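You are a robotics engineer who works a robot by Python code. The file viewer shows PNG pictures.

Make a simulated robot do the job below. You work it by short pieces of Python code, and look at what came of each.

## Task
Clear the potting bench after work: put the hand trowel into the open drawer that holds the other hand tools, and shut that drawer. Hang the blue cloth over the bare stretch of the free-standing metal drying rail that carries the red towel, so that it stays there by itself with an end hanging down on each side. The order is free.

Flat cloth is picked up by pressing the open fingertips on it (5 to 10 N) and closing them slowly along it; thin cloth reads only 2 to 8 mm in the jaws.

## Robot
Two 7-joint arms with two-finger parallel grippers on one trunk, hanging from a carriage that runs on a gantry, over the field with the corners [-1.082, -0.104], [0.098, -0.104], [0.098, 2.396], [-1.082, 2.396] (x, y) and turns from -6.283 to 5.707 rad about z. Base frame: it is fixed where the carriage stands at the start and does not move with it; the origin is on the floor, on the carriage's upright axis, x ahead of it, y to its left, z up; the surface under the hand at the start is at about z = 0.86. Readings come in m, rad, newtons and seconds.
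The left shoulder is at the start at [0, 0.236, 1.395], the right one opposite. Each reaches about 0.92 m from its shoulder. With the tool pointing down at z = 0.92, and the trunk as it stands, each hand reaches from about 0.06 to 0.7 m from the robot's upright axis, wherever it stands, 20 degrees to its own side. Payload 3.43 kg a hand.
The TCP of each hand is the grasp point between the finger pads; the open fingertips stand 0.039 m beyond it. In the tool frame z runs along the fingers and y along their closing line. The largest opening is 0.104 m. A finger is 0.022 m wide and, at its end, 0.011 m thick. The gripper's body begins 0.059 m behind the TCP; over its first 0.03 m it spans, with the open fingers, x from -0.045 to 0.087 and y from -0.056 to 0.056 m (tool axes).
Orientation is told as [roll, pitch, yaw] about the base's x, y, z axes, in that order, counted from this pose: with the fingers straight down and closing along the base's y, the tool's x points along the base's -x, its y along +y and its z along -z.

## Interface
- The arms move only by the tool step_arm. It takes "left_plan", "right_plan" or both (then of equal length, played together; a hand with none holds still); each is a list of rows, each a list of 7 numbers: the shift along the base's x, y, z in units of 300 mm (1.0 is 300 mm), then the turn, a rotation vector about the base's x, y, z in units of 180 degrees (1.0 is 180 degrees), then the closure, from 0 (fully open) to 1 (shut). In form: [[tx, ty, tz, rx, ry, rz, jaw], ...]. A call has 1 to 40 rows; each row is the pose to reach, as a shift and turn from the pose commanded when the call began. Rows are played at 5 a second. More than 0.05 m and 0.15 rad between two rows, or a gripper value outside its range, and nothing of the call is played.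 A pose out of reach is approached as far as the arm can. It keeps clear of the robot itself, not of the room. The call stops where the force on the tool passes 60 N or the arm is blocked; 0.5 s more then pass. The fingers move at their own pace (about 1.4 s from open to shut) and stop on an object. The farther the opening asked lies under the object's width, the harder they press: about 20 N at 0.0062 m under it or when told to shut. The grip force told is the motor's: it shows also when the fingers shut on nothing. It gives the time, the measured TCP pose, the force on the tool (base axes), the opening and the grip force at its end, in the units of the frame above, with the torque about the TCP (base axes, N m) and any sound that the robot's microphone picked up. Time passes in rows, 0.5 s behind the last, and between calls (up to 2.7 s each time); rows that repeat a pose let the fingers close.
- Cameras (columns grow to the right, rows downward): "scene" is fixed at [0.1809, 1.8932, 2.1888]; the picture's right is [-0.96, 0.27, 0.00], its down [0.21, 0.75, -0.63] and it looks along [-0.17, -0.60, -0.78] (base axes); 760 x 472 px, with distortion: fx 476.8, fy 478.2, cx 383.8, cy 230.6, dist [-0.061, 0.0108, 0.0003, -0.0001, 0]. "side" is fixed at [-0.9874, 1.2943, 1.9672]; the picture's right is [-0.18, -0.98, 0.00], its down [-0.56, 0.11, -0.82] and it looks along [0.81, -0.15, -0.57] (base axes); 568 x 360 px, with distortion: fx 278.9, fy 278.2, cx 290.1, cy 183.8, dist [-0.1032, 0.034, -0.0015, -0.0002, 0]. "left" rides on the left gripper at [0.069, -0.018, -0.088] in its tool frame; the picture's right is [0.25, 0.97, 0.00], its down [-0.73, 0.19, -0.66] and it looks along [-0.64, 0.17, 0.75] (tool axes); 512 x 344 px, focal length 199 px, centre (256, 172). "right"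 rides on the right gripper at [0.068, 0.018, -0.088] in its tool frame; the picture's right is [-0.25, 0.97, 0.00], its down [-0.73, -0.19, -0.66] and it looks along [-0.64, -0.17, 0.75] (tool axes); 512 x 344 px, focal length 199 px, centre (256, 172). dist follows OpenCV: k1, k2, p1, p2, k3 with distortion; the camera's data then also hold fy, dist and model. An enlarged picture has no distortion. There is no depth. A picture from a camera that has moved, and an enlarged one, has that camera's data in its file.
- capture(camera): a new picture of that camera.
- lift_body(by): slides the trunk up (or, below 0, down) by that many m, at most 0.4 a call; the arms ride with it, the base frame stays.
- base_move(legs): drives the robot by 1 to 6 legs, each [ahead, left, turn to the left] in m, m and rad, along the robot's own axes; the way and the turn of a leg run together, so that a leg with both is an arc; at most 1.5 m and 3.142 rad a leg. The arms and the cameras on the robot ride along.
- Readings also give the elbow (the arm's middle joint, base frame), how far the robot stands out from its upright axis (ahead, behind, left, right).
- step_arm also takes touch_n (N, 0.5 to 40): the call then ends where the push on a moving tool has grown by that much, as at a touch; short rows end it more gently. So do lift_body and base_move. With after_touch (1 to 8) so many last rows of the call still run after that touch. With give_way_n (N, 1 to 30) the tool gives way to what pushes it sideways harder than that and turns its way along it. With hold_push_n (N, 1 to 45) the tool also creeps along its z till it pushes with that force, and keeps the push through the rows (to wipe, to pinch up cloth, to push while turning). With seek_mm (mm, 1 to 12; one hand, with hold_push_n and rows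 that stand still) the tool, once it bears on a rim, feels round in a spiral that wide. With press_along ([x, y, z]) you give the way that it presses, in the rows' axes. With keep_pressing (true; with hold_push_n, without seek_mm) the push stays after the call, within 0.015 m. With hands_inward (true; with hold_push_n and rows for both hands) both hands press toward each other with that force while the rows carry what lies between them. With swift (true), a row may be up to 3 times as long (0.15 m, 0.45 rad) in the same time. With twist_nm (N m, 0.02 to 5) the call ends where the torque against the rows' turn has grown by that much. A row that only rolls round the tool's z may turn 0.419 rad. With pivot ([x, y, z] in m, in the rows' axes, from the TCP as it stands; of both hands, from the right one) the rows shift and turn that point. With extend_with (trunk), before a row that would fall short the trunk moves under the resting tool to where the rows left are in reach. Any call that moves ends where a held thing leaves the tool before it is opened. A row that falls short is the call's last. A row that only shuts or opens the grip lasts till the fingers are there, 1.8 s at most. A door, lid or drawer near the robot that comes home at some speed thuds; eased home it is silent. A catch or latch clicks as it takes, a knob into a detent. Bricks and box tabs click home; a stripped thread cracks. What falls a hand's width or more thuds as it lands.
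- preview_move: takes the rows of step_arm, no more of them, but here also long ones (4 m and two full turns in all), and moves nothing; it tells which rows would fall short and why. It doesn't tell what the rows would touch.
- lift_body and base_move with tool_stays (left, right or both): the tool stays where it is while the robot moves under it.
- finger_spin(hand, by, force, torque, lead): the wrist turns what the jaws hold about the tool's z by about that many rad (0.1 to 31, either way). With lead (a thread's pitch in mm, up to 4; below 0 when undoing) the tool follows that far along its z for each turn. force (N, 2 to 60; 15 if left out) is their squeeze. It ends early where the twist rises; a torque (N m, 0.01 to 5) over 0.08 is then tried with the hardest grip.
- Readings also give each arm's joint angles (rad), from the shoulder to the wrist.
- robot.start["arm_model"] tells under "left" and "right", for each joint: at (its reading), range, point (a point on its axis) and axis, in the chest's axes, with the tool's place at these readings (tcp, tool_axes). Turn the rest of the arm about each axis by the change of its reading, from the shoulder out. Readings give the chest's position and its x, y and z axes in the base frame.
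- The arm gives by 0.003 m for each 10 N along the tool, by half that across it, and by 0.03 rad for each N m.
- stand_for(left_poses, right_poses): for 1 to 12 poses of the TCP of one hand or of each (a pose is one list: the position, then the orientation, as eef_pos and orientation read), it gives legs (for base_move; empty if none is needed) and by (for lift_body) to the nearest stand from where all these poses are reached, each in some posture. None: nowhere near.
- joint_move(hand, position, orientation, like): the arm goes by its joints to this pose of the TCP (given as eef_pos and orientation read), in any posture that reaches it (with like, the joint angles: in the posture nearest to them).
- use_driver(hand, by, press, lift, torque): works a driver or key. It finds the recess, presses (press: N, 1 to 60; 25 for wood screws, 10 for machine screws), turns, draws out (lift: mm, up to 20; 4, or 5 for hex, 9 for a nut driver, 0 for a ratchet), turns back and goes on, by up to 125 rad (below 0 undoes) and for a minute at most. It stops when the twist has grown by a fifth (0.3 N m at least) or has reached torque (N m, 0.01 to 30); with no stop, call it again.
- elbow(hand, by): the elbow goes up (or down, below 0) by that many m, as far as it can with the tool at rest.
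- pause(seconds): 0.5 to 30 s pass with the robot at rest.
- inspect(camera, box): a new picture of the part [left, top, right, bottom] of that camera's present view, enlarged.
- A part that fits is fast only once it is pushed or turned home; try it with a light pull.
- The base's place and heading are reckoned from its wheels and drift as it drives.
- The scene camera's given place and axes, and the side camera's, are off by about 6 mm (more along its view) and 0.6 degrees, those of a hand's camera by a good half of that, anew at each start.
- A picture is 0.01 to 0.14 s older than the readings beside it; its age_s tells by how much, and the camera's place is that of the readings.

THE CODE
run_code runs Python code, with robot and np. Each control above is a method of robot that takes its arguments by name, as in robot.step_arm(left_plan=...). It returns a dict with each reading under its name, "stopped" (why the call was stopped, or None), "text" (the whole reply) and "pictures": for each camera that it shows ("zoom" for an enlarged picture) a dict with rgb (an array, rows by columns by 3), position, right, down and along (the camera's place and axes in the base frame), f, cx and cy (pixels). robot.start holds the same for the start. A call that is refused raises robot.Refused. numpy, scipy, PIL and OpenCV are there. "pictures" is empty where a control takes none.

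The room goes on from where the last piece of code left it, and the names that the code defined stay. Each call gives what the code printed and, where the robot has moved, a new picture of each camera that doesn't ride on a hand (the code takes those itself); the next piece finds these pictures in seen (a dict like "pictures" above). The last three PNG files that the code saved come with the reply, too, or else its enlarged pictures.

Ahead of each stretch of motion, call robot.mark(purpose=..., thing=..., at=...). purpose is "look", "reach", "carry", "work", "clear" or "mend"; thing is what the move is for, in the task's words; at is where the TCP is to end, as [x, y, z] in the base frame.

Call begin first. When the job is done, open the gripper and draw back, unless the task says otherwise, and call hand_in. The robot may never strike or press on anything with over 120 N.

Request:
begin()

```text
The code runs in /workdir/runs/start0.
t: 0.0
left_eef_pos: [0.3001, 0.4577, 1.1179]
left_orientation: [0.0, 0.0, 0.002]
left_force: [0.7, -0.3, -0.3]
left_moment: [-0.01, -0.01, -0.02]
left_gripper_width: 0.1039
left_gripper_force: 0.0
left_joint angles: [0.639, -0.789, 1.539, 1.309, 1.847, 2.861, 1.208]
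left_elbow: [0.0225, 0.2468, 1.1879]
right_eef_pos: [0.4752, 0.0318, 1.1056]
right_orientation: [0.0, -0.001, -0.001]
right_force: [-0.6, -0.7, 0.3]
right_moment: [-0.02, -0.01, 0.01]
right_gripper_width: 0.1042
right_gripper_force: 0.0
right_joint angles: [-0.513, 0.262, 0.691, 1.107, 1.847, 2.861, 2.36]
right_elbow: [0.1725, -0.1448, 1.1778]
trunk travel left (down, up): [-0.408, 0.232]
robot x, y, heading: [-0.0026, 0.0017, 0.001]
stands out: [0.539, 0.182, 0.524, 0.332]
chest position: [0.0009, -0.0002, 1.3943]
chest axes: [[1.0, 0.0, 0.0], [0.0, 1.0, 0.0], [0.0, 0.0, 1.0]]
at 0 s; pictures: scene, side
```

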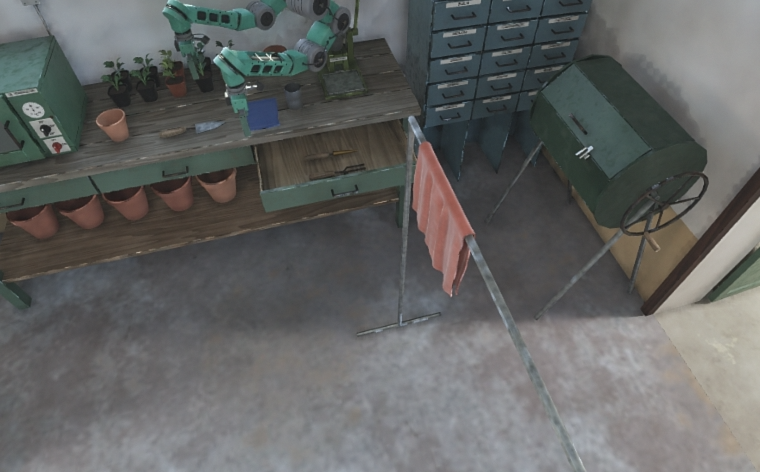

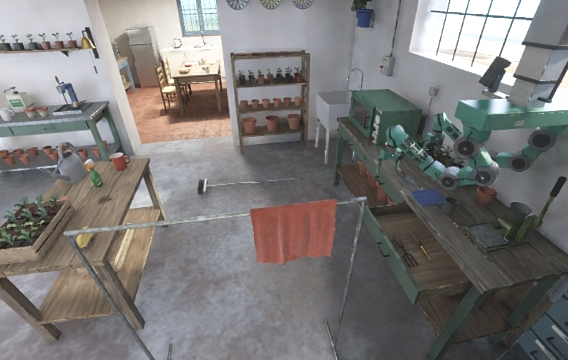

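```python
import numpy as np, cv2, json
from PIL import Image
print(robot.start.keys())
print(robot.start['arm_model'])
for k,v in robot.start['pictures'].items():
    print(k,{a:b for a,b in v.items() if a!='rgb'})
def save(p,name,s=1):
    im=Image.fromarray(p['rgb'] if isinstance(p,dict) else p)
    if s!=1: im=im.resize((int(im.width*s),int(im.height*s)),Image.LANCZOS)
    im.save(name)
z1=robot.inspect(camera='scene',box=[130,60,330,185])['pictures']['zoom']
print({a:b for a,b in z1.items() if a!='rgb'}, z1['rgb'].shape)
save(z1,'z1.png')
L0=robot.capture(camera='left')['pictures']['left']
R0=robot.capture(camera='right')['pictures']['right']
save(L0,'L0.png',2);save(R0,'R0.png',2)
print({a:b for a,b in L0.items() if a!='rgb'})
```

```text
dict_keys(['stopped', 'text', 't', 'left_eef_pos', 'left_orientation', 'left_force', 'left_moment', 'left_gripper_width', 'left_gripper_force', 'left_joint angles', 'left_elbow', 'right_eef_pos', 'right_orientation', 'right_force', 'right_moment', 'right_gripper_width', 'right_gripper_force', 'right_joint angles', 'right_elbow', 'trunk travel left (down, up)', 'robot x, y, heading', 'stands out', 'chest position', 'chest axes', 'pictures', 'arm_model'])
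{'left': {'at': [0.63862, -0.78819, 1.53903, 1.30935, 1.84691, 2.8599, 1.20847], 'range': [[-1.8675, 1.8675], [-1.15192, 2.16421], [-0.45379, 1.65806], [0.03491, 2.56563], [-2.86234, 2.86234], [-2.86234, 2.86234], [-3.00197, 3.00197]], 'point': [[0.0, 0.2359, 0.1028], [0.0, 0.2359, 0.0], [-0.0921, 0.1676, -0.114], [0.0186, 0.2497, -0.2066], [0.1181, 0.3236, -0.1831], [0.2996, 0.4583, -0.0627], [0.2996, 0.4583, -0.1327]], 'axis': [[0.0, 0.0, 1.0], [0.5961, -0.8029, 0.0], [0.5961, -0.8029, 0.0], [0.5961, -0.8029, 0.0], [-0.7086, -0.5261, -0.4702], [-0.8097, -0.3071, 0.5001], [-0.0001, -0.0001, 1.0]], 'slides': [False, False, False, False, False, False, False], 'tcp': [0.2996, 0.4583, -0.2771], 'tool_axes': [[-1.0, 0.0, -0.0001], [0.0, 1.0, 0.0001], [0.0001, 0.0001, -1.0]]}, 'right': {'at': [-0.51295, 0.26162, 0.69167, 1.10706, 1.84691, 2.8599, 2.35986], 'range': [[-1.8675, 1.8675], [-1.15192, 2.16421], [-0.45379, 1.65806], [0.03491, 2.56563], [-2.86234, 2.86234], [-2.86234, 2.86234], [-3.00197, 3.00197]], 'point': [[0.0, -0.2359, 0.1028], [0.0, -0.2359, 0.0], [0.0364, -0.2154, -0.1562], [0.1702, -0.14, -0.2192], [0.2783, -0.0792, -0.1957], [0.4752, 0.0317, -0.0753], [0.4752, 0.0317, -0.1453]], 'axis': [[0.0, 0.0, -1.0], [0.4907, -0.8713, 0.0], [0.4907, -0.8713, 0.0], [0.4907, -0.8713, 0.0], [0.769, 0.4331, 0.4701], [0.6101, 0.6145, -0.5002], [0.0, 0.0, -1.0]], 'slides': [False, False, False, False, False, False, False], 'tcp': [0.4752, 0.0317, -0.2898], 'tool_axes': [[-1.0, 0.0, 0.0], [0.0, 1.0, 0.0], [0.0, 0.0, -1.0]]}}
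scene {'position': array([0.1809, 1.8932, 2.1888]), 'right': array([-0.963 ,  0.2695,  0.    ]), 'down': array([ 0.2103,  0.7516, -0.6252]), 'along': array([-0.1685, -0.6021, -0.7804]), 'f': 476.8, 'cx': 383.8, 'cy': 230.6, 'fy': 478.2, 'dist': array([-0.061 ,  0.0108,  0.0003, -0.0001,  0.    ]), 'model': 'radial', 'age_s': 0.116}
right {'position': array([0.4053, 0.0509, 1.1925]), 'right': array([2.531e-01, 9.674e-01, 7.000e-04]), 'down': array([ 0.7293, -0.1913,  0.6569]), 'along': array([ 0.6356, -0.1658, -0.754 ]), 'f': 198.9, 'cx': 256.0, 'cy': 172.0, 'age_s': 0.103}
left {'position': array([0.23  , 0.4408, 1.2042]), 'right': array([-2.529e-01,  9.675e-01,  7.000e-04]), 'down': array([0.7291, 0.1901, 0.6575]), 'along': array([ 0.636 ,  0.1668, -0.7535]), 'f': 198.9, 'cx': 256.0, 'cy': 172.0, 'age_s': 0.095}
side {'position': array([-0.9874,  1.2943,  1.9672]), 'right': array([-0.1845, -0.9828,  0.    ]), 'down': array([-0.5612,  0.1053, -0.8209]), 'along': array([ 0.8069, -0.1515, -0.571 ]), 'f': 278.9, 'cx': 290.1, 'cy': 183.8, 'fy': 278.2, 'dist': array([-0.1032,  0.034 , -0.0015, -0.0002,  0.    ]), 'model': 'radial', 'age_s': 0.095}
{'position': array([0.1809, 1.8932, 2.1888]), 'right': array([-0.963 ,  0.2695,  0.    ]), 'down': array([ 0.2103,  0.7516, -0.6252]), 'along': array([-0.1685, -0.6021, -0.7804]), 'f': 1747.9, 'cx': 955.5, 'cy': 639.4, 'age_s': 0.116} (473, 760, 3)
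{'position': array([0.23  , 0.4408, 1.2042]), 'right': array([-2.529e-01,  9.675e-01,  7.000e-04]), 'down': array([0.7291, 0.1901, 0.6575]), 'along': array([ 0.636 ,  0.1668, -0.7535]), 'f': 198.9, 'cx': 256.0, 'cy': 172.0, 'age_s': 0.095}
at 0 s; pictures: z1.png, L0.png, R0.png
```

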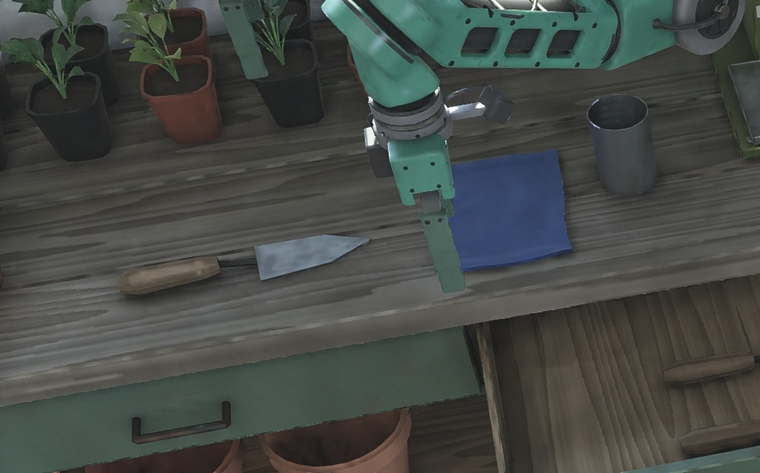

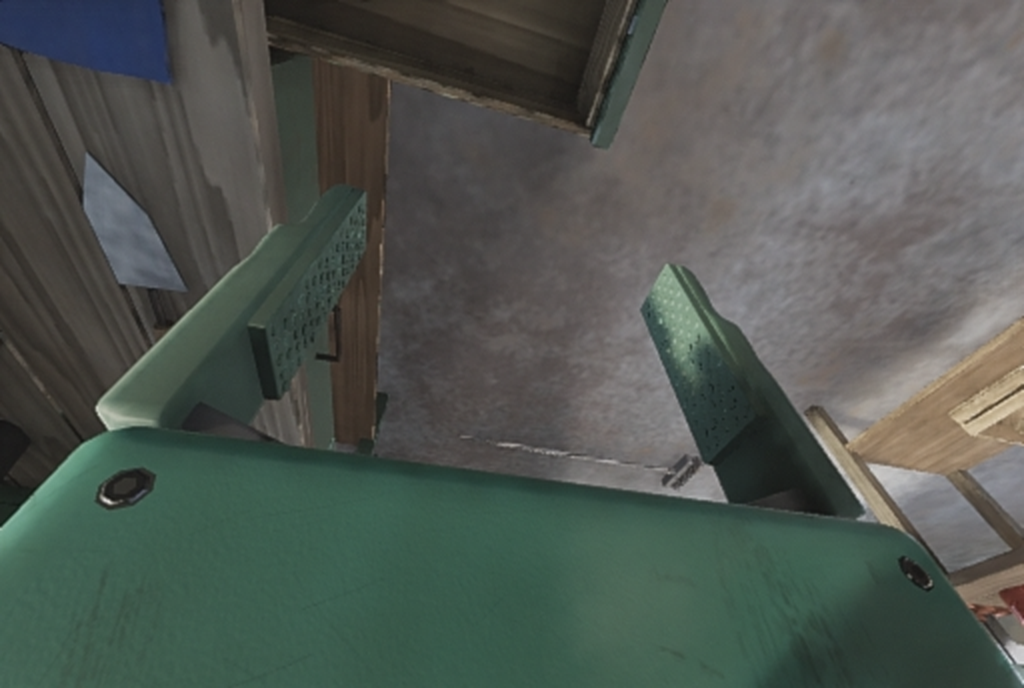

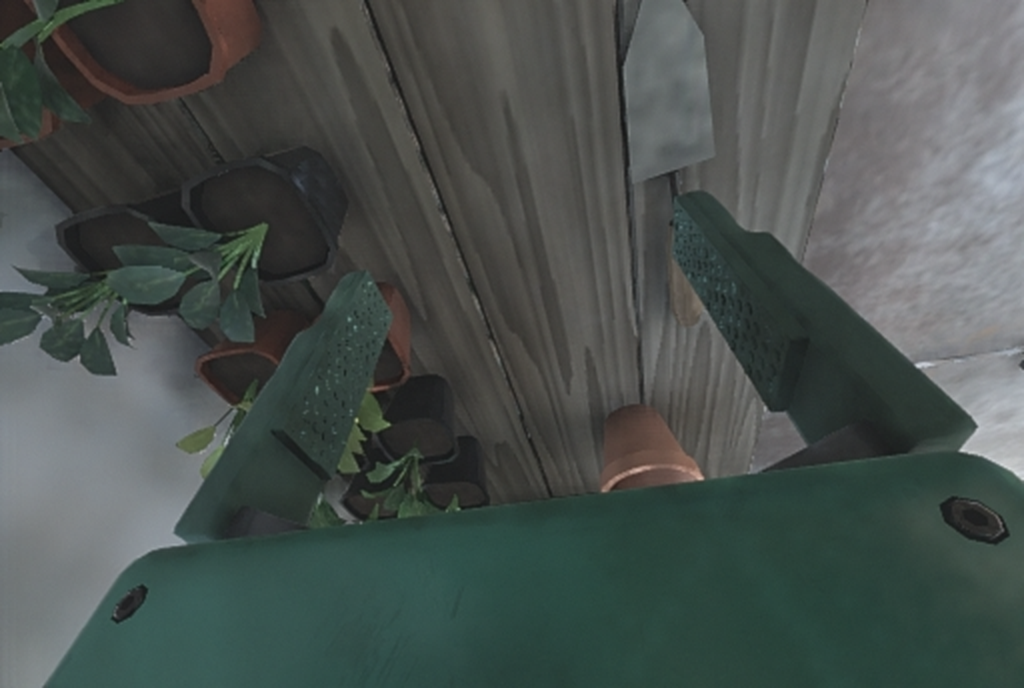

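```python
def ray(p,u,v):
    f=p['f'];fy=p.get('fy',f)
    if 'dist' in p and p['dist'] is not None:
        K=np.array([[f,0,p['cx']],[0,fy,p['cy']],[0,0,1.]])
        x,y=cv2.undistortPoints(np.array([[[u,v]]],float),K,np.array(p['dist'],float))[0,0]
    else: x,y=(u-p['cx'])/f,(v-p['cy'])/fy
    d=np.array(p['right'])*x+np.array(p['down'])*y+np.array(p['along'])
    return np.array(p['position'],float),d/np.linalg.norm(d)
def onz(p,u,v,z):
    o,d=ray(p,u,v);return o+d*(z-o[2])/d[2]
def onplane(p,u,v,ax,val):
    o,d=ray(p,u,v);return o+d*(val-o[ax])/d[ax]
def proj(p,X):
    d=np.array(X,float)-np.array(p['position'])
    x=d@np.array(p['right']);y=d@np.array(p['down']);z=d@np.array(p['along'])
    x/=z;y/=z
    if 'dist' in p and p['dist'] is not None:
        k1,k2,p1,p2,k3=p['dist'];r=x*x+y*y;s=1+k1*r+k2*r*r+k3*r**3
        x,y=x*s+2*p1*x*y+p2*(r+2*x*x),y*s+p1*(r+2*y*y)+2*p2*x*y
    return np.array([p['f']*x+p['cx'],p.get('fy',p['f'])*y+p['cy']])
def tri(*obs):
    A=np.zeros((3,3));b=np.zeros(3);R=[]
    for p,u,v in obs:
        o,d=ray(p,u,v);M=np.eye(3)-np.outer(d,d);A+=M;b+=M@o;R.append((M,o))
    X=np.linalg.solve(A,b)
    return X.round(4),[round(float(np.linalg.norm(M@(X-o))),4) for M,o in R]
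def zoom(cam,box,name=None,s=1):
    z=robot.inspect(camera=cam,box=box)['pictures']['zoom']
    if name: save(z,name,s)
    return z
np.set_printoptions(precision=4,suppress=True)
z2=zoom('scene',[240,90,440,215],'z2.png',1.5)
z3=zoom('side',[340,160,520,320],'z3.png',2)
z4=zoom('side',[40,160,380,360],'z4.png',2)
print(z2['rgb'].shape,z3['rgb'].shape,z4['rgb'].shape)
S0=robot.start['pictures']['scene'];D0=robot.start['pictures']['side']
```

```text
(473, 760, 3) (357, 568, 3) (357, 568, 3)
at 0 s; pictures: z2.png, z3.png, z4.png
```

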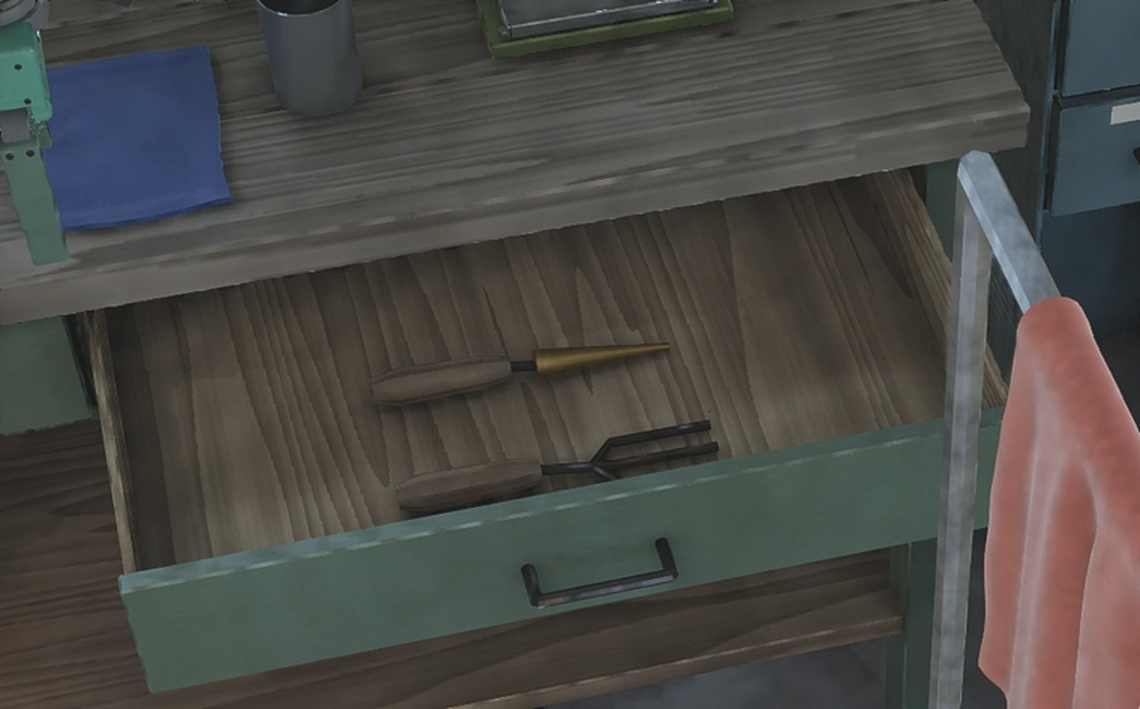

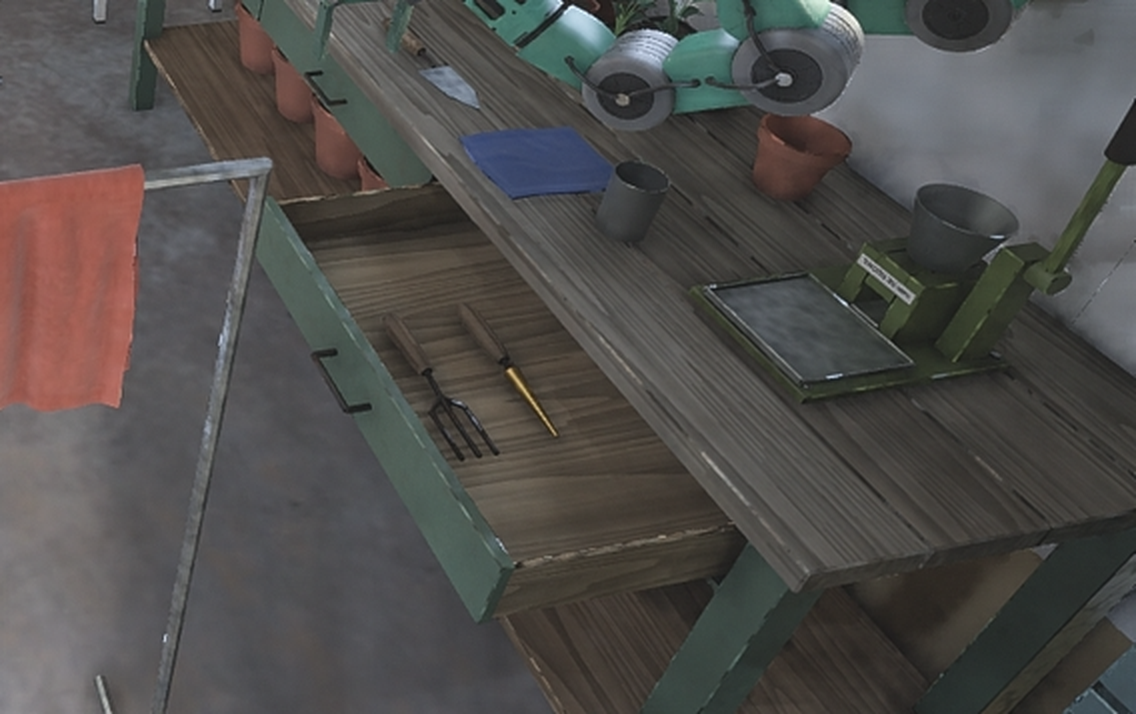

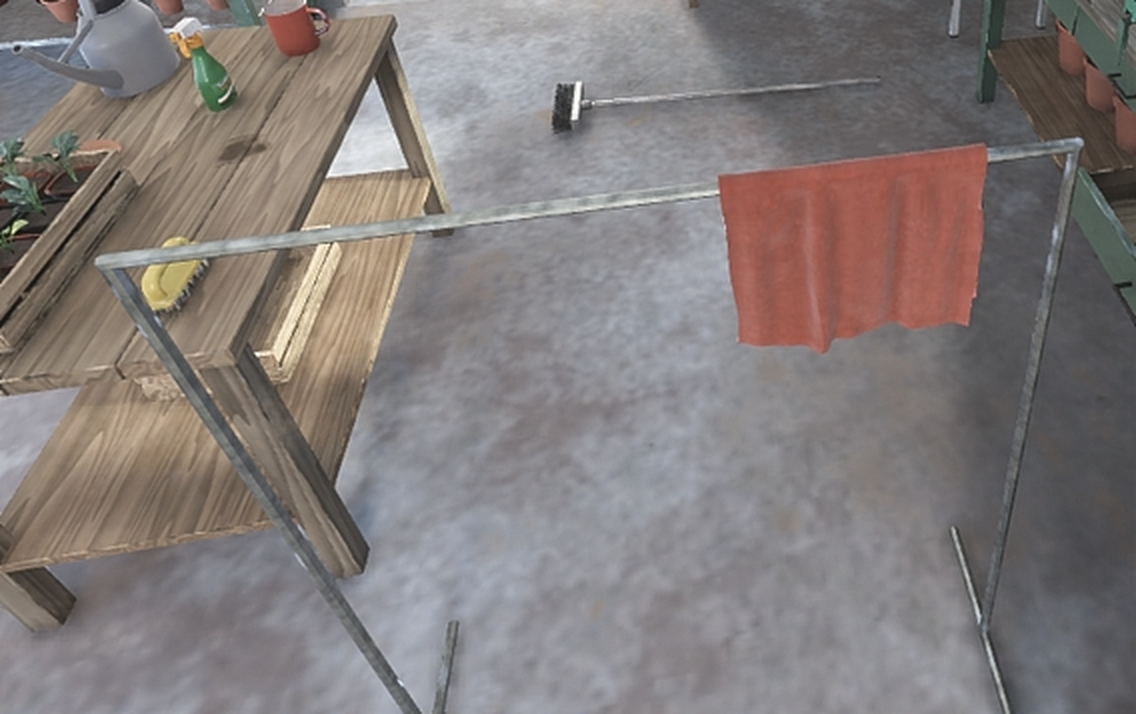

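```python
def P(p,u,v,s=1): return (p,(u+.5)/s-.5,(v+.5)/s-.5)
print('trowel tip',tri(P(z1,370,240),P(z3,479,109,2),P(L0,87,152,2)))
print('blade corner front',tri(P(z1,261,280),P(z3,418,72,2),P(L0,188,291,2),P(R0,715,157,2)))
print('blade corner back',tri(P(z1,255,247),P(z3,449,66,2),P(L0,119,283,2),P(R0,633,183,2)))
print('handle end',tri(P(z1,119,284),P(R0,692,324,2)))
print('cloth front-right(-x)',tri(P(z1,571,251),P(z3,512,198,2)))
print('cloth front-left(+x)',tri(P(L0,171,83,2),P(z3,460,139,2)))
print('cloth back -x',onz(*P(z1,558,150),.863))
print('cloth back +x',onz(*P(z3,572,127,2),.863))
print('dibber tip',tri(P(z2,670,346,1.5),P(z3,557,436,2)))
print('dibber end',tri(P(z2,371,390,1.5),P(z3,462,305,2)))
print('fork end',tri(P(z2,398,496,1.5),P(z3,389,316,2)))
print('fork tine',tri(P(z2,710,425,1.5),P(z3,497,453,2)))
print('handle corner +x',tri(P(z2,536,601,1.5),P(z3,314,356,2)))
print('handle corner -x',tri(P(z2,673,575,1.5),P(z3,347,410,2)))
print('handle root +x',tri(P(z2,527,568,1.5),P(z3,336,352,2)))
print('handle root -x',tri(P(z2,661,541,1.5),P(z3,370,407,2)))
print('drawer front top +x',tri(P(z2,120,592,1.5),P(L0,609,147,2)))
print('rail end near',tri(P(z2,975,160,1.5),P(z3,264,165,2)))
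print('towel start',tri(P(z2,1052,298,1.5),P(z3,141,165,2)))
print('towel end',tri(P(S0,469,235),P(z4,719,177,2)))
print('bench corner',tri(P(z2,1030,107,1.5),P(z3,805,573,2)))
print('foot',tri(P(S0,401,323),P(z4,985,632,2)))
z5=zoom('side',[400,175,470,219],'z5.png',2)
z6=zoom('scene',[215,80,315,142],'z6.png',1.5)
z7=zoom('scene',[145,100,245,162],'z7.png',1.5)
```

```text
trowel tip (array([0.3966, 0.1398, 0.8762]), [0.0153, 0.0115, 0.007])
blade corner front (array([0.5252, 0.1764, 0.8726]), [0.0166, 0.0129, 0.0075, 0.0063])
blade corner back (array([0.5297, 0.1152, 0.8742]), [0.0162, 0.0123, 0.0073, 0.0051])
handle end (array([0.6706, 0.1543, 0.9021]), [0.002, 0.002])
cloth front-right(-x) (array([0.1719, 0.2177, 0.8768]), [0.0117, 0.0117])
cloth front-left(+x) (array([0.3419, 0.2037, 0.8488]), [0.0007, 0.0007])
cloth back -x [ 0.1625 -0.0206  0.863 ]
cloth back +x [0.3215 0.0195 0.863 ]
dibber tip (array([-0.143 ,  0.3086,  0.7353]), [0.011, 0.011])
dibber end (array([0.0963, 0.3073, 0.7451]), [0.012, 0.012])
fork end (array([0.0962, 0.4253, 0.7432]), [0.0112, 0.0112])
fork tine (array([-0.1523,  0.4018,  0.7327]), [0.0103, 0.0103])
handle corner +x (array([0.0206, 0.5843, 0.7699]), [0.0113, 0.0113])
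handle corner -x (array([-0.0795,  0.586 ,  0.7722]), [0.0098, 0.0098])
handle root +x (array([0.0204, 0.552 , 0.7715]), [0.0111, 0.0111])
handle root -x (array([-0.0793,  0.5522,  0.7721]), [0.0111, 0.0111])
drawer front top +x (array([0.3035, 0.5456, 0.8358]), [0.0009, 0.0009])
rail end near (array([-0.1998,  0.843 ,  1.3099]), [0.0091, 0.0091])
towel start (array([-0.1983,  0.9657,  1.3234]), [0.0063, 0.0063])
towel end (array([-0.196 ,  1.2903,  1.3161]), [0.0037, 0.0037])
bench corner (array([-0.4487,  0.2725,  0.8778]), [0.0116, 0.0116])
foot (array([-0.211 ,  0.8396,  0.0379]), [0.0122, 0.0122])
at 0 s; pictures: z5.png, z6.png, z7.png
```

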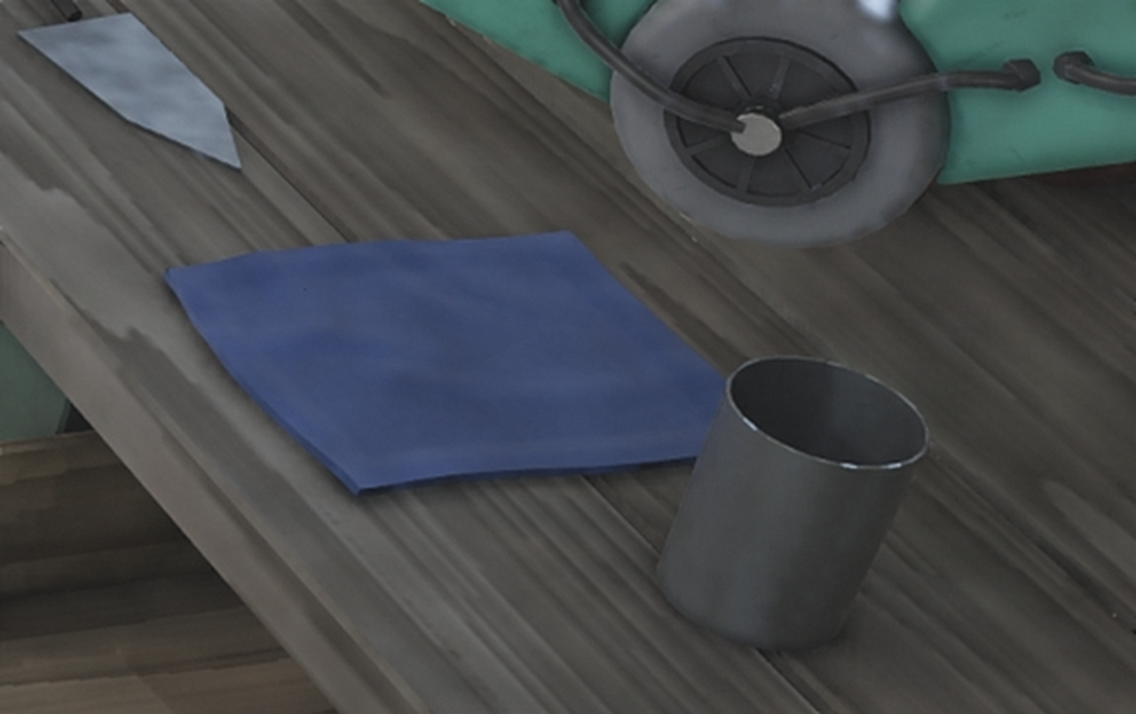

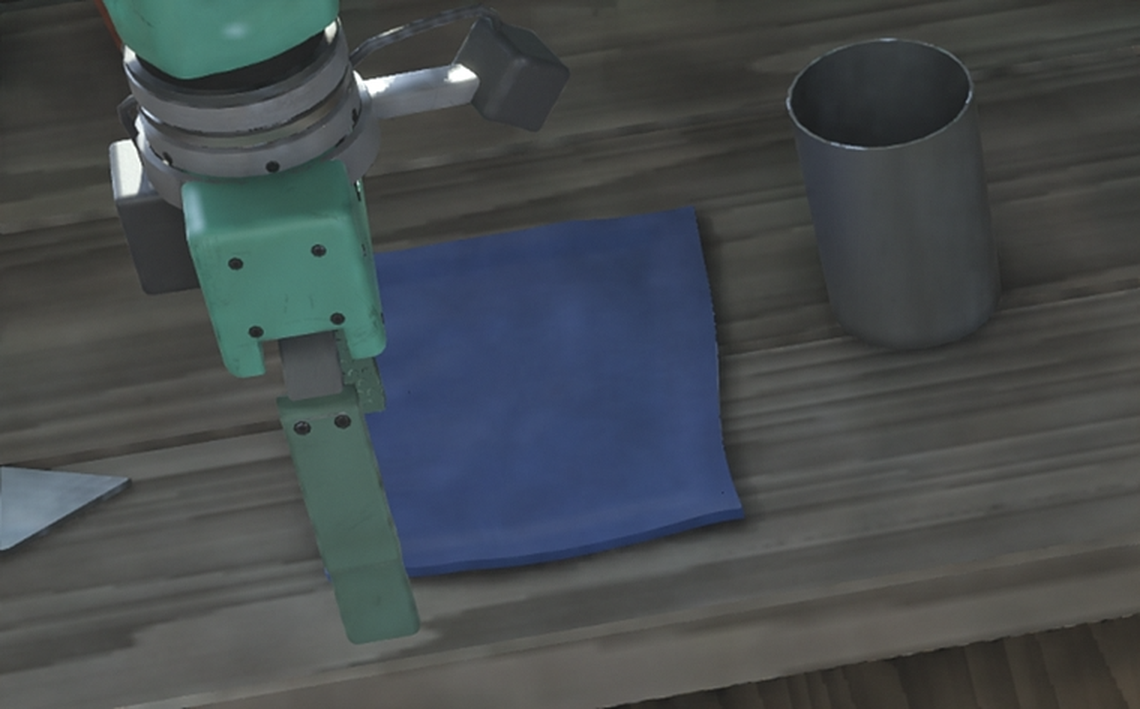

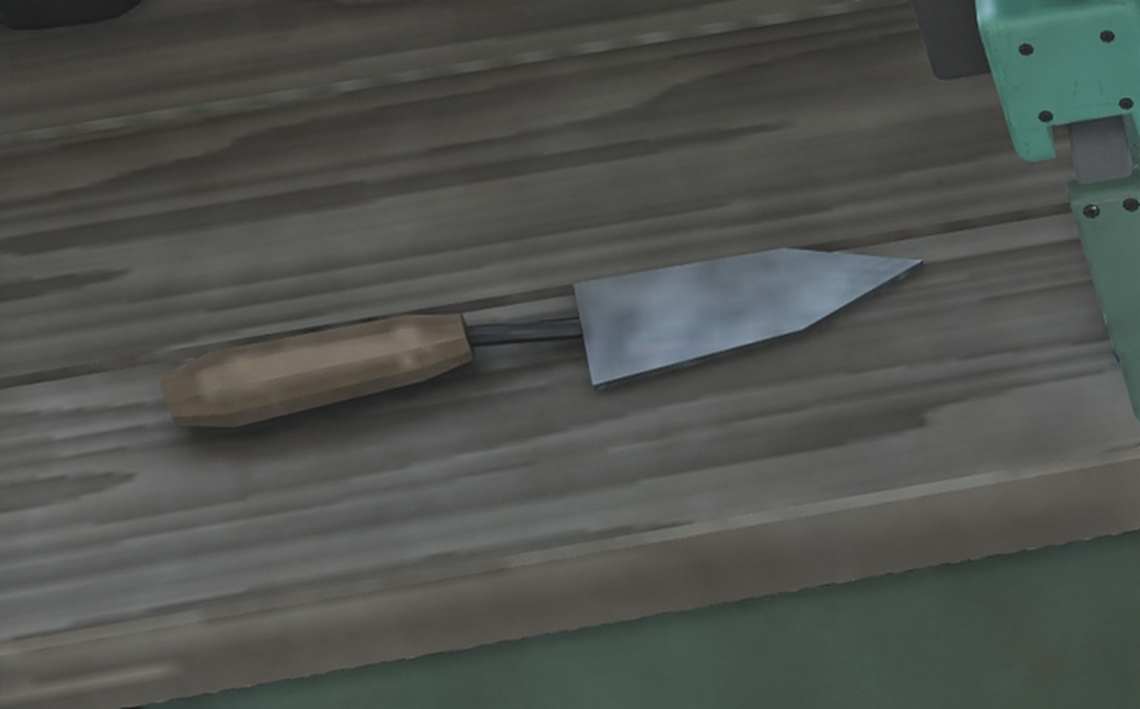

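```python
for X in ([0.3001,0.4577,1.079],[0.4752,0.0318,1.067]):
    print(proj(S0,X),proj(D0,X))
z8=zoom('side',[370,125,465,185],'z8.png',2)
z9=zoom('scene',[150,20,277,99],'z9.png',1.5)
z10=zoom('side',[370,0,568,260],'z10.png',2)
print([z['rgb'].shape for z in (z8,z9,z10)])
```

```text
[245.0383 130.7503] [386.3722 170.3583]
[194.5269  76.9142] [429.9815 152.8153]
[(357, 568, 3), (473, 760, 3), (357, 568, 3)]
at 0 s; pictures: z8.png, z9.png, z10.png
```

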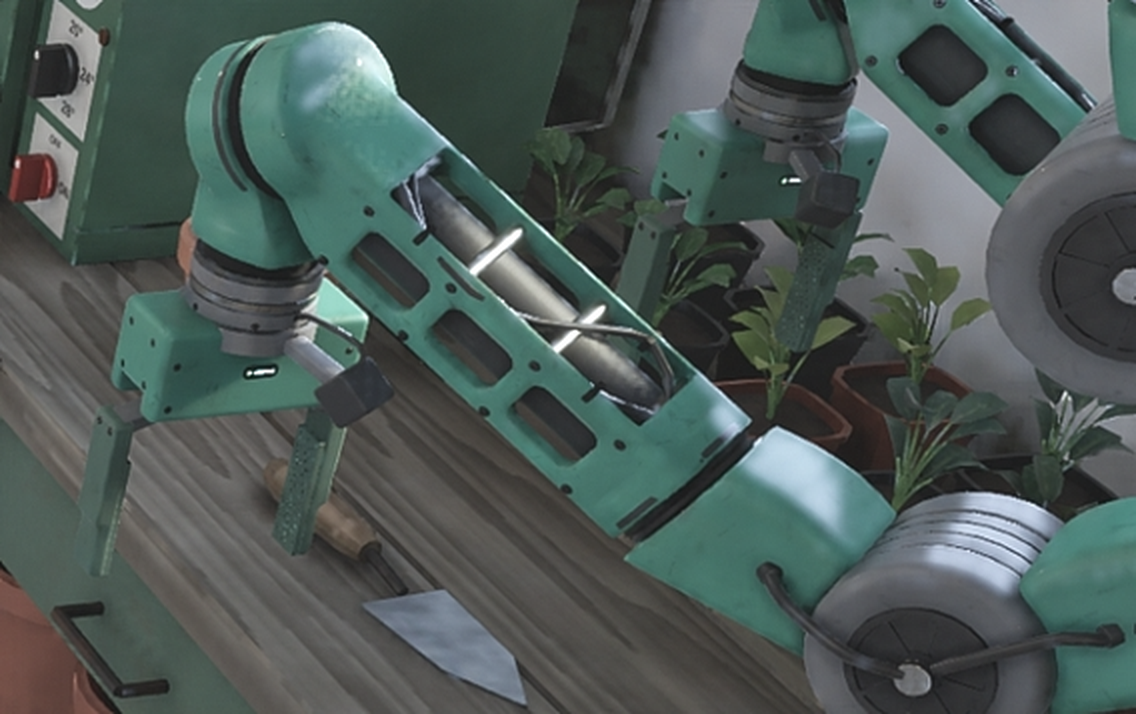

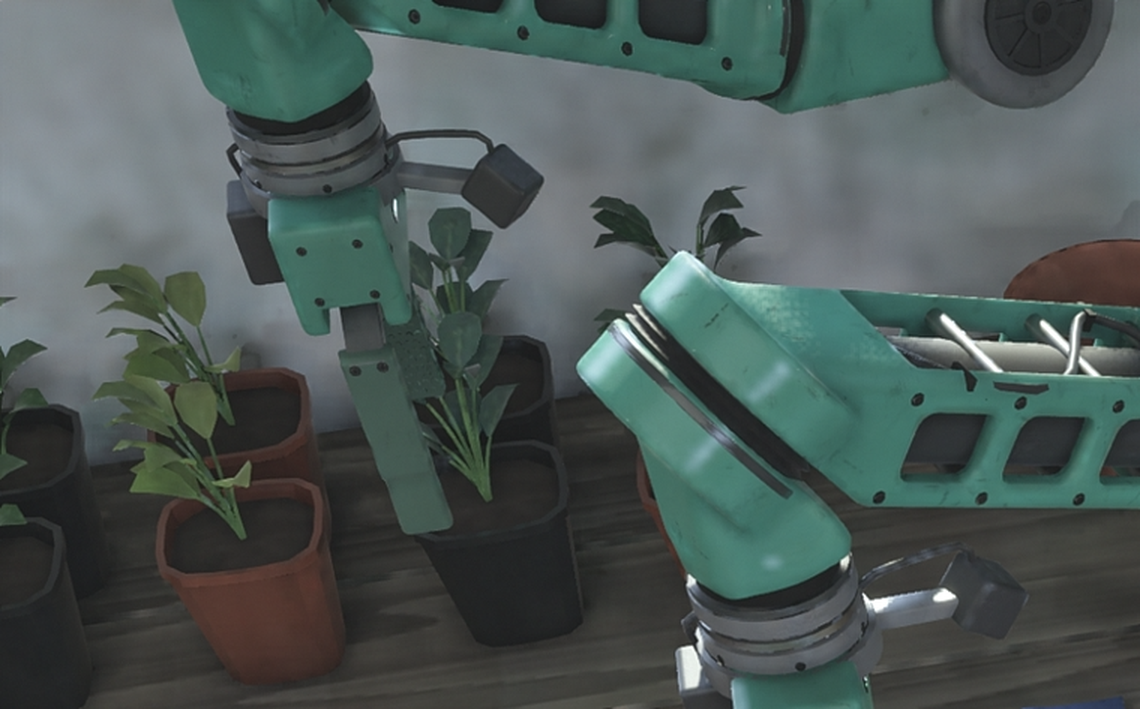

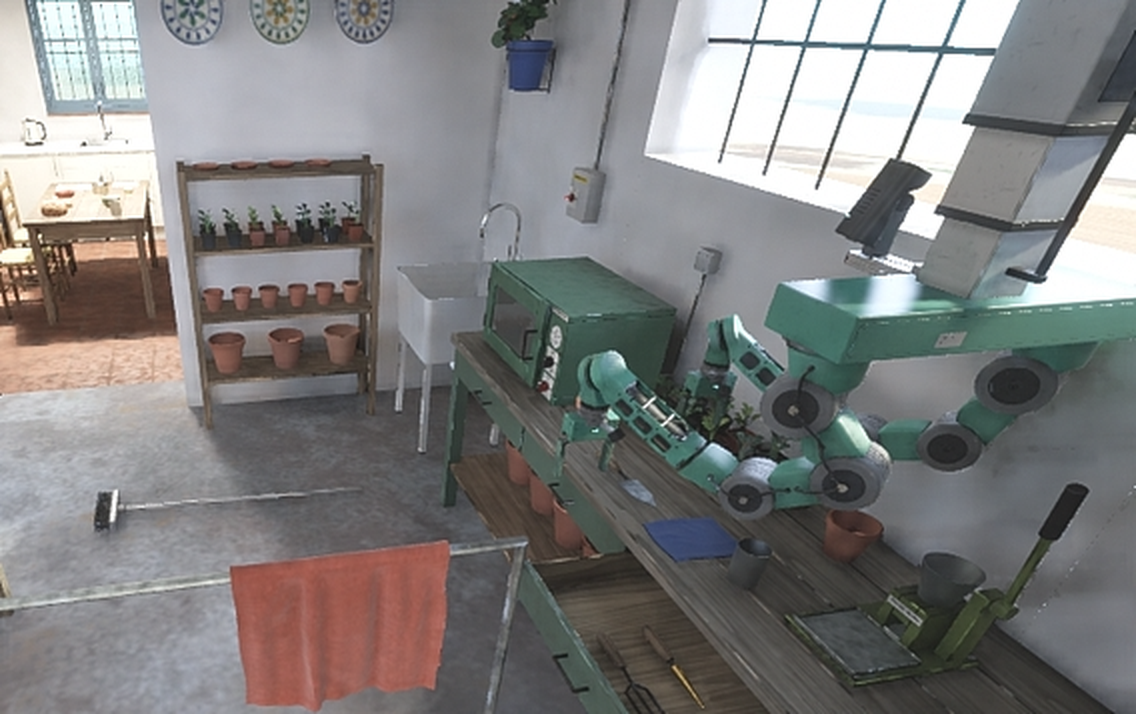

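```python
from scipy.optimize import least_squares
from scipy.spatial.transform import Rotation as Rot
for p in (S0,z1,z2,z6,z7,z9): p['cam']='scene'
for p in (D0,z3,z4,z5,z8,z10): p['cam']='side'
L0['cam']='left';R0['cam']='right'
CAL={c:np.zeros(6) for c in ('scene','side','left','right')}
def cor(p,cal=None):
    c=(cal or CAL)[p['cam']]
    A=np.array([p['right'],p['down'],p['along']],float).T
    A2=A@Rot.from_rotvec(c[:3]).as_matrix()
    q=dict(p);q['right'],q['down'],q['along']=A2.T;q['position']=np.array(p['position'])+A@c[3:]
    return q
known=[([0.3001,0.5207,1.0789],P(z6,384,639,1.5)),([0.2891,0.5152,1.0789],P(z8,99,575,2)),([0.2891,0.4002,1.0789],P(z8,299,554,2)),
([0.4752,0.0948,1.0666],P(z9,428,531,1.5)),([0.4642,-0.0257,1.0666],P(z8,802,350,2)),
([0.2891,0.4002,1.0789],P(L0,349,187,2)),([0.2891,0.5152,1.0789],P(L0,677,266,2)),
([0.4642,-0.0257,1.0666],P(R0,360,271,2)),([0.4642,0.0893,1.0666],P(R0,692,193,2))]
for X,(p,u,v) in known: print(p['cam'],proj(p,X)-[u,v],p['f'])
pts={'tip':[P(z7,923,261,1.5),P(z5,241,169,2),P(L0,87,152,2)],
'bladeF':[P(z7,594,385,1.5),P(z5,18,32,2),P(L0,188,291,2),P(R0,715,157,2)],
'bladeB':[P(z7,574,285,1.5),P(z5,132,13,2),P(L0,119,283,2),P(R0,633,183,2)],
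'hfront':[P(z7,468,337,1.5),P(z8,371,552,2)],
'clothF-':[P(z6,742,508,1.5),P(z5,359,487,2)],
'clothF+':[P(L0,170,83,2),P(z5,167,269,2)],
'dibtip':[P(z2,670,346,1.5),P(z3,557,436,2)],
'dibend':[P(z2,371,390,1.5),P(z3,464,309,2)],
'forkend':[P(z2,398,496,1.5),P(z3,391,320,2)],
'tine':[P(z2,710,425,1.5),P(z3,497,453,2)],
'hc+':[P(z2,536,601,1.5),P(z3,314,356,2)],'hc-':[P(z2,673,575,1.5),P(z3,347,410,2)],
'hr+':[P(z2,527,568,1.5),P(z3,336,352,2)],'hr-':[P(z2,661,541,1.5),P(z3,370,407,2)],
'c_hc+':[P(z1,137,439),P(z8,57,613,2)],'c_hc-':[P(z1,227,424),P(z8,119,690,2)],
'c_hr+':[P(z1,136,420),P(z8,102,608,2)],'c_hr-':[P(z1,226,405),P(z8,167,686,2)],
'railend':[P(z2,975,163,1.5),P(z3,262,167,2)],
'foot':[P(S0,401,321),P(z4,985,632,2)],
'footend':[P(S0,357,334),P(z4,953,529,2)],
}
names=list(pts);cams=list(CAL)
def res(x):
    cal={c:x[6*i:6*i+6] for i,c in enumerate(cams)};r=[]
    for c in cams:
        k=1 if c in('scene','side') else .55
        r+=list(cal[c][:3]/(k*.008))+list(cal[c][3:]/(k*np.array([.005,.005,.01])))
    def e(X,o,sig):
        p,u,v=o;q=cor(p,cal);oo,d=ray(q,u,v);w=np.array(X)-oo;dist=np.linalg.norm(w)
        return list((w-d*(w@d))/np.hypot(sig,dist*0.8/p['f']))
    for X,o in known:r+=e(X,o,.0015)
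    for i,n in enumerate(names):
        for o in pts[n]: r+=e(x[24+3*i:27+3*i],o,.0008)
    return np.array(r)
x0=np.concatenate([np.zeros(24)]+[tri(*pts[n])[0] for n in names])
sol=least_squares(res,x0);print(sol.cost)
for i,c in enumerate(cams): CAL[c]=sol.x[6*i:6*i+6];print(c,np.degrees(CAL[c][:3]),CAL[c][3:])
def C(p,u,v,s=1): return (cor(p),(u+.5)/s-.5,(v+.5)/s-.5)
for n in names: print(n,tri(*[(cor(p),u,v) for p,u,v in pts[n]]))
def zoom(cam,box,name=None,s=1):
    z=robot.inspect(camera=cam,box=box)['pictures']['zoom'];z['cam']=cam
    if name: save(z,name,s)
    return z
def cap(cam,name=None,s=2):
    z=robot.capture(camera=cam)['pictures'][cam];z['cam']=cam
    if name: save(z,name,s)
    return z
```

```text
scene [-10.6121  43.3317] 3541.0
side [-0.4943 -6.8139] 1556.2
side [-0.5348 -6.9024] 1556.2
scene [-7.5798 35.7957] 2705.4
side [-0.7791 -6.1469] 1556.2
left [-4.5173  4.0798] 198.9
left [-3.8146  4.6084] 198.9
right [-5.0336  2.3431] 198.9
right [-7.7146  1.4082] 198.9
7.7071576839140725
scene [-0.5458 -0.1166 -0.1774] [-0.0006  0.0032 -0.0013]
side [ 0.275  -0.0771  0.1132] [ 0.0024 -0.0008  0.0028]
left [-0.0072 -0.0493  0.0661] [-0.0022  0.0022  0.0004]
right [-0.0206 -0.1079 -0.0812] [-0.0035  0.0007  0.0014]
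tip (array([0.4083, 0.1331, 0.8633]), [0.0002, 0.0004, 0.0004])
bladeF (array([0.535, 0.175, 0.863]), [0.0004, 0.0002, 0.0004, 0.0006])
bladeB (array([0.5401, 0.112 , 0.8636]), [0.0004, 0.0005, 0.0006, 0.0005])
hfront (array([0.578 , 0.1462, 0.8733]), [0.0, 0.0])
clothF- (array([0.1828, 0.218 , 0.8671]), [0.0001, 0.0001])
clothF+ (array([0.3392, 0.2125, 0.866 ]), [0.0002, 0.0002])
dibtip (array([-0.1311,  0.3087,  0.7203]), [0.0008, 0.0008])
dibend (array([0.1086, 0.3021, 0.7241]), [0.001, 0.001])
forkend (array([0.1082, 0.4215, 0.7232]), [0.0005, 0.0005])
tine (array([-0.1406,  0.4026,  0.7185]), [0.0012, 0.0012])
hc+ (array([0.0325, 0.5868, 0.7583]), [0.0, 0.0])
hc- (array([-0.068 ,  0.5883,  0.7601]), [0.0013, 0.0013])
hr+ (array([0.0324, 0.5543, 0.7597]), [0.0003, 0.0003])
hr- (array([-0.0677,  0.5542,  0.7597]), [0.0, 0.0])
c_hc+ (array([0.7065, 0.2875, 0.7605]), [0.0004, 0.0004])
c_hc- (array([0.6075, 0.2887, 0.7606]), [0.0004, 0.0004])
c_hr+ (array([0.7091, 0.2521, 0.7583]), [0.0001, 0.0001])
c_hr- (array([0.6091, 0.2525, 0.7577]), [0.0009, 0.0009])
railend (array([-0.1914,  0.8456,  1.3006]), [0.001, 0.001])
foot (array([-0.2002,  0.8454,  0.0329]), [0.004, 0.004])
footend (array([0.0289, 0.847 , 0.0194]), [0.0017, 0.0017])
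at 0 s; pictures: none, as the robot has not moved
```

```python
print('handle end',onz(*C(z7,168,400,1.5),.875),'handle front',onz(*C(z7,468,337,1.5),.874))
print('handle sides',onz(*C(z7,305,333,1.5),.875),onz(*C(z7,322,404,1.5),.875))
print('cloth',onz(*C(z6,694,207,1.5),.866),onz(*C(z5,569,231,2),.866),onz(*C(z5,167,269,2),.866),onz(*C(z5,359,487,2),.866))
print('cloth edges',[onz(*C(z5,u,v,2),.866) for u,v in ((250,253),(400,240),(245,388),(530,467),(690,455))])
print('cup top',tri(C(z6,881,94,1.5),C(z5,827,411,2)), onz(*C(z6,788,104,1.5),.96),onz(*C(z6,974,88,1.5),.96))
print('bench edge',onz(*C(z7,700,532,1.5),.86),onz(*C(z2,1030,107,1.5),.86),onz(*C(z3,805,573,2),.86))
print('bench under edge',onplane(*C(z7,700,605,1.5),1,.27))
print('drawer front',[onplane(*C(z2,u,v,1.5),1,.553) for u,v in ((121,592),(152,692),(940,432))],[onplane(*C(z3,u,v,2),1,.553) for u,v in ((500,570),(477,623))])
print('drawer side top',[onz(*C(z2,u,v,1.5),.80) for u,v in ((128,570),(92,330))],[onz(*C(z3,u,v,2),.80) for u,v in ((285,202),(430,186),(525,565),(725,528))])
print('floor corner',[onz(*C(z2,u,v,1.5),.712) for u,v in ((175,560),(140,330))],[onz(*C(z3,u,v,2),.712) for u,v in ((310,240),(460,222))])
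print('towel start',tri(C(z2,1052,298,1.5),C(z3,141,165,2)))
print('towel end',tri(C(S0,469,235),C(z4,719,177,2)))
print('rail',[onz(*C(z4,u,v,2),1.30) for u,v in ((108,262),(400,226),(700,191),(1075,146))],[onz(*C(S0,u,v),1.30) for u,v in ((579,470),(525,355))])
print('lever top',onplane(*C(z10,1077,488,2),0,-.2))
AM=robot.start['arm_model']
def fk(h,q,chest=np.zeros(3),Rc=np.eye(3)):
    m=AM[h];R=np.eye(3);t=np.zeros(3);J=[]
    for i in range(7):
        p=np.array(m['point'][i]);a=np.array(m['axis'][i]);a=a/np.linalg.norm(a)
        J.append(R@p+t)
        Ri=Rot.from_rotvec(a*(q[i]-m['at'][i])).as_matrix()
        t=R@(p-Ri@p)+t;R=R@Ri
    return chest+Rc@(R@np.array(m['tcp'])+t),Rc@R@np.array(m['tool_axes']).T,chest+np.array(J)@Rc.T
print(fk('left',robot.start['left_joint angles'],np.array(robot.start['chest position'])))
z11=zoom('scene',[255,108,290,135],'z11.png',1.5)
z12=zoom('scene',[270,0,600,200],'z12.png',1.5)
```

```text
handle end [0.6877 0.156  0.875 ] handle front [0.5778 0.1472 0.874 ]
handle sides [0.6378 0.1294 0.875 ] [0.6314 0.1739 0.875 ]
cloth [0.1761 0.0232 0.866 ] [0.3319 0.0185 0.866 ] [0.3393 0.2123 0.866 ] [0.184  0.2169 0.866 ]
cloth edges [array([0.3435, 0.1692, 0.866 ]), array([0.3399, 0.0974, 0.866 ]), array([0.254 , 0.2261, 0.866 ]), array([0.1826, 0.1391, 0.866 ]), array([0.1773, 0.0684, 0.866 ])]
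cup top (array([0.0975, 0.0975, 0.9553]), [0.0, 0.0]) [0.1333 0.1013 0.96  ] [0.0627 0.1101 0.96  ]
bench edge [0.4998 0.2672 0.86  ] [-0.4399  0.267   0.86  ] [-0.4385  0.2698  0.86  ]
bench under edge [0.5091 0.27   0.8281]
drawer front [array([0.3141, 0.553 , 0.8138]), array([0.3135, 0.553 , 0.7067]), array([-0.2798,  0.553 ,  0.8141])] [array([-0.3471,  0.553 ,  0.8091]), array([-0.3481,  0.553 ,  0.7068])]
drawer side top [array([0.3083, 0.5196, 0.8   ]), array([0.3068, 0.2613, 0.8   ])] [array([0.3115, 0.5129, 0.8   ]), array([0.3057, 0.2663, 0.8   ]), array([-0.3416,  0.516 ,  0.8   ]), array([-0.3413,  0.2602,  0.8   ])]
floor corner [array([0.2811, 0.4314, 0.712 ]), array([0.2772, 0.168 , 0.712 ])] [array([0.3101, 0.4548, 0.712 ]), array([0.3056, 0.1897, 0.712 ])]
towel start (array([-0.1901,  0.9678,  1.3168]), [0.002, 0.002])
towel end (array([-0.1878,  1.2943,  1.3121]), [0.0034, 0.0034])
rail [array([-0.1898,  1.9424,  1.3   ]), array([-0.189 ,  1.6484,  1.3   ]), array([-0.1916,  1.3152,  1.3   ]), array([-0.193 ,  0.8481,  1.3   ])] [array([-0.1894,  1.8199,  1.3   ]), array([-0.1901,  1.5995,  1.3   ])]
lever top [-0.2    -0.1946  1.2773]
(array([0.3003, 0.4579, 1.1168]), array([[-1.    , -0.0004, -0.0005],
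       [-0.0004,  1.    , -0.0016],
       [ 0.0005, -0.0016, -1.    ]]), array([[ 0.0009,  0.2357,  1.4971],
       [ 0.0009,  0.2357,  1.3943],
       [-0.0912,  0.1673,  1.2804],
       [ 0.0194,  0.2494,  1.1877],
       [ 0.1189,  0.3234,  1.211 ],
       [ 0.3004,  0.4582,  1.3312],
       [ 0.3004,  0.4581,  1.2612]]))
at 0 s; pictures: z11.png, z12.png
```

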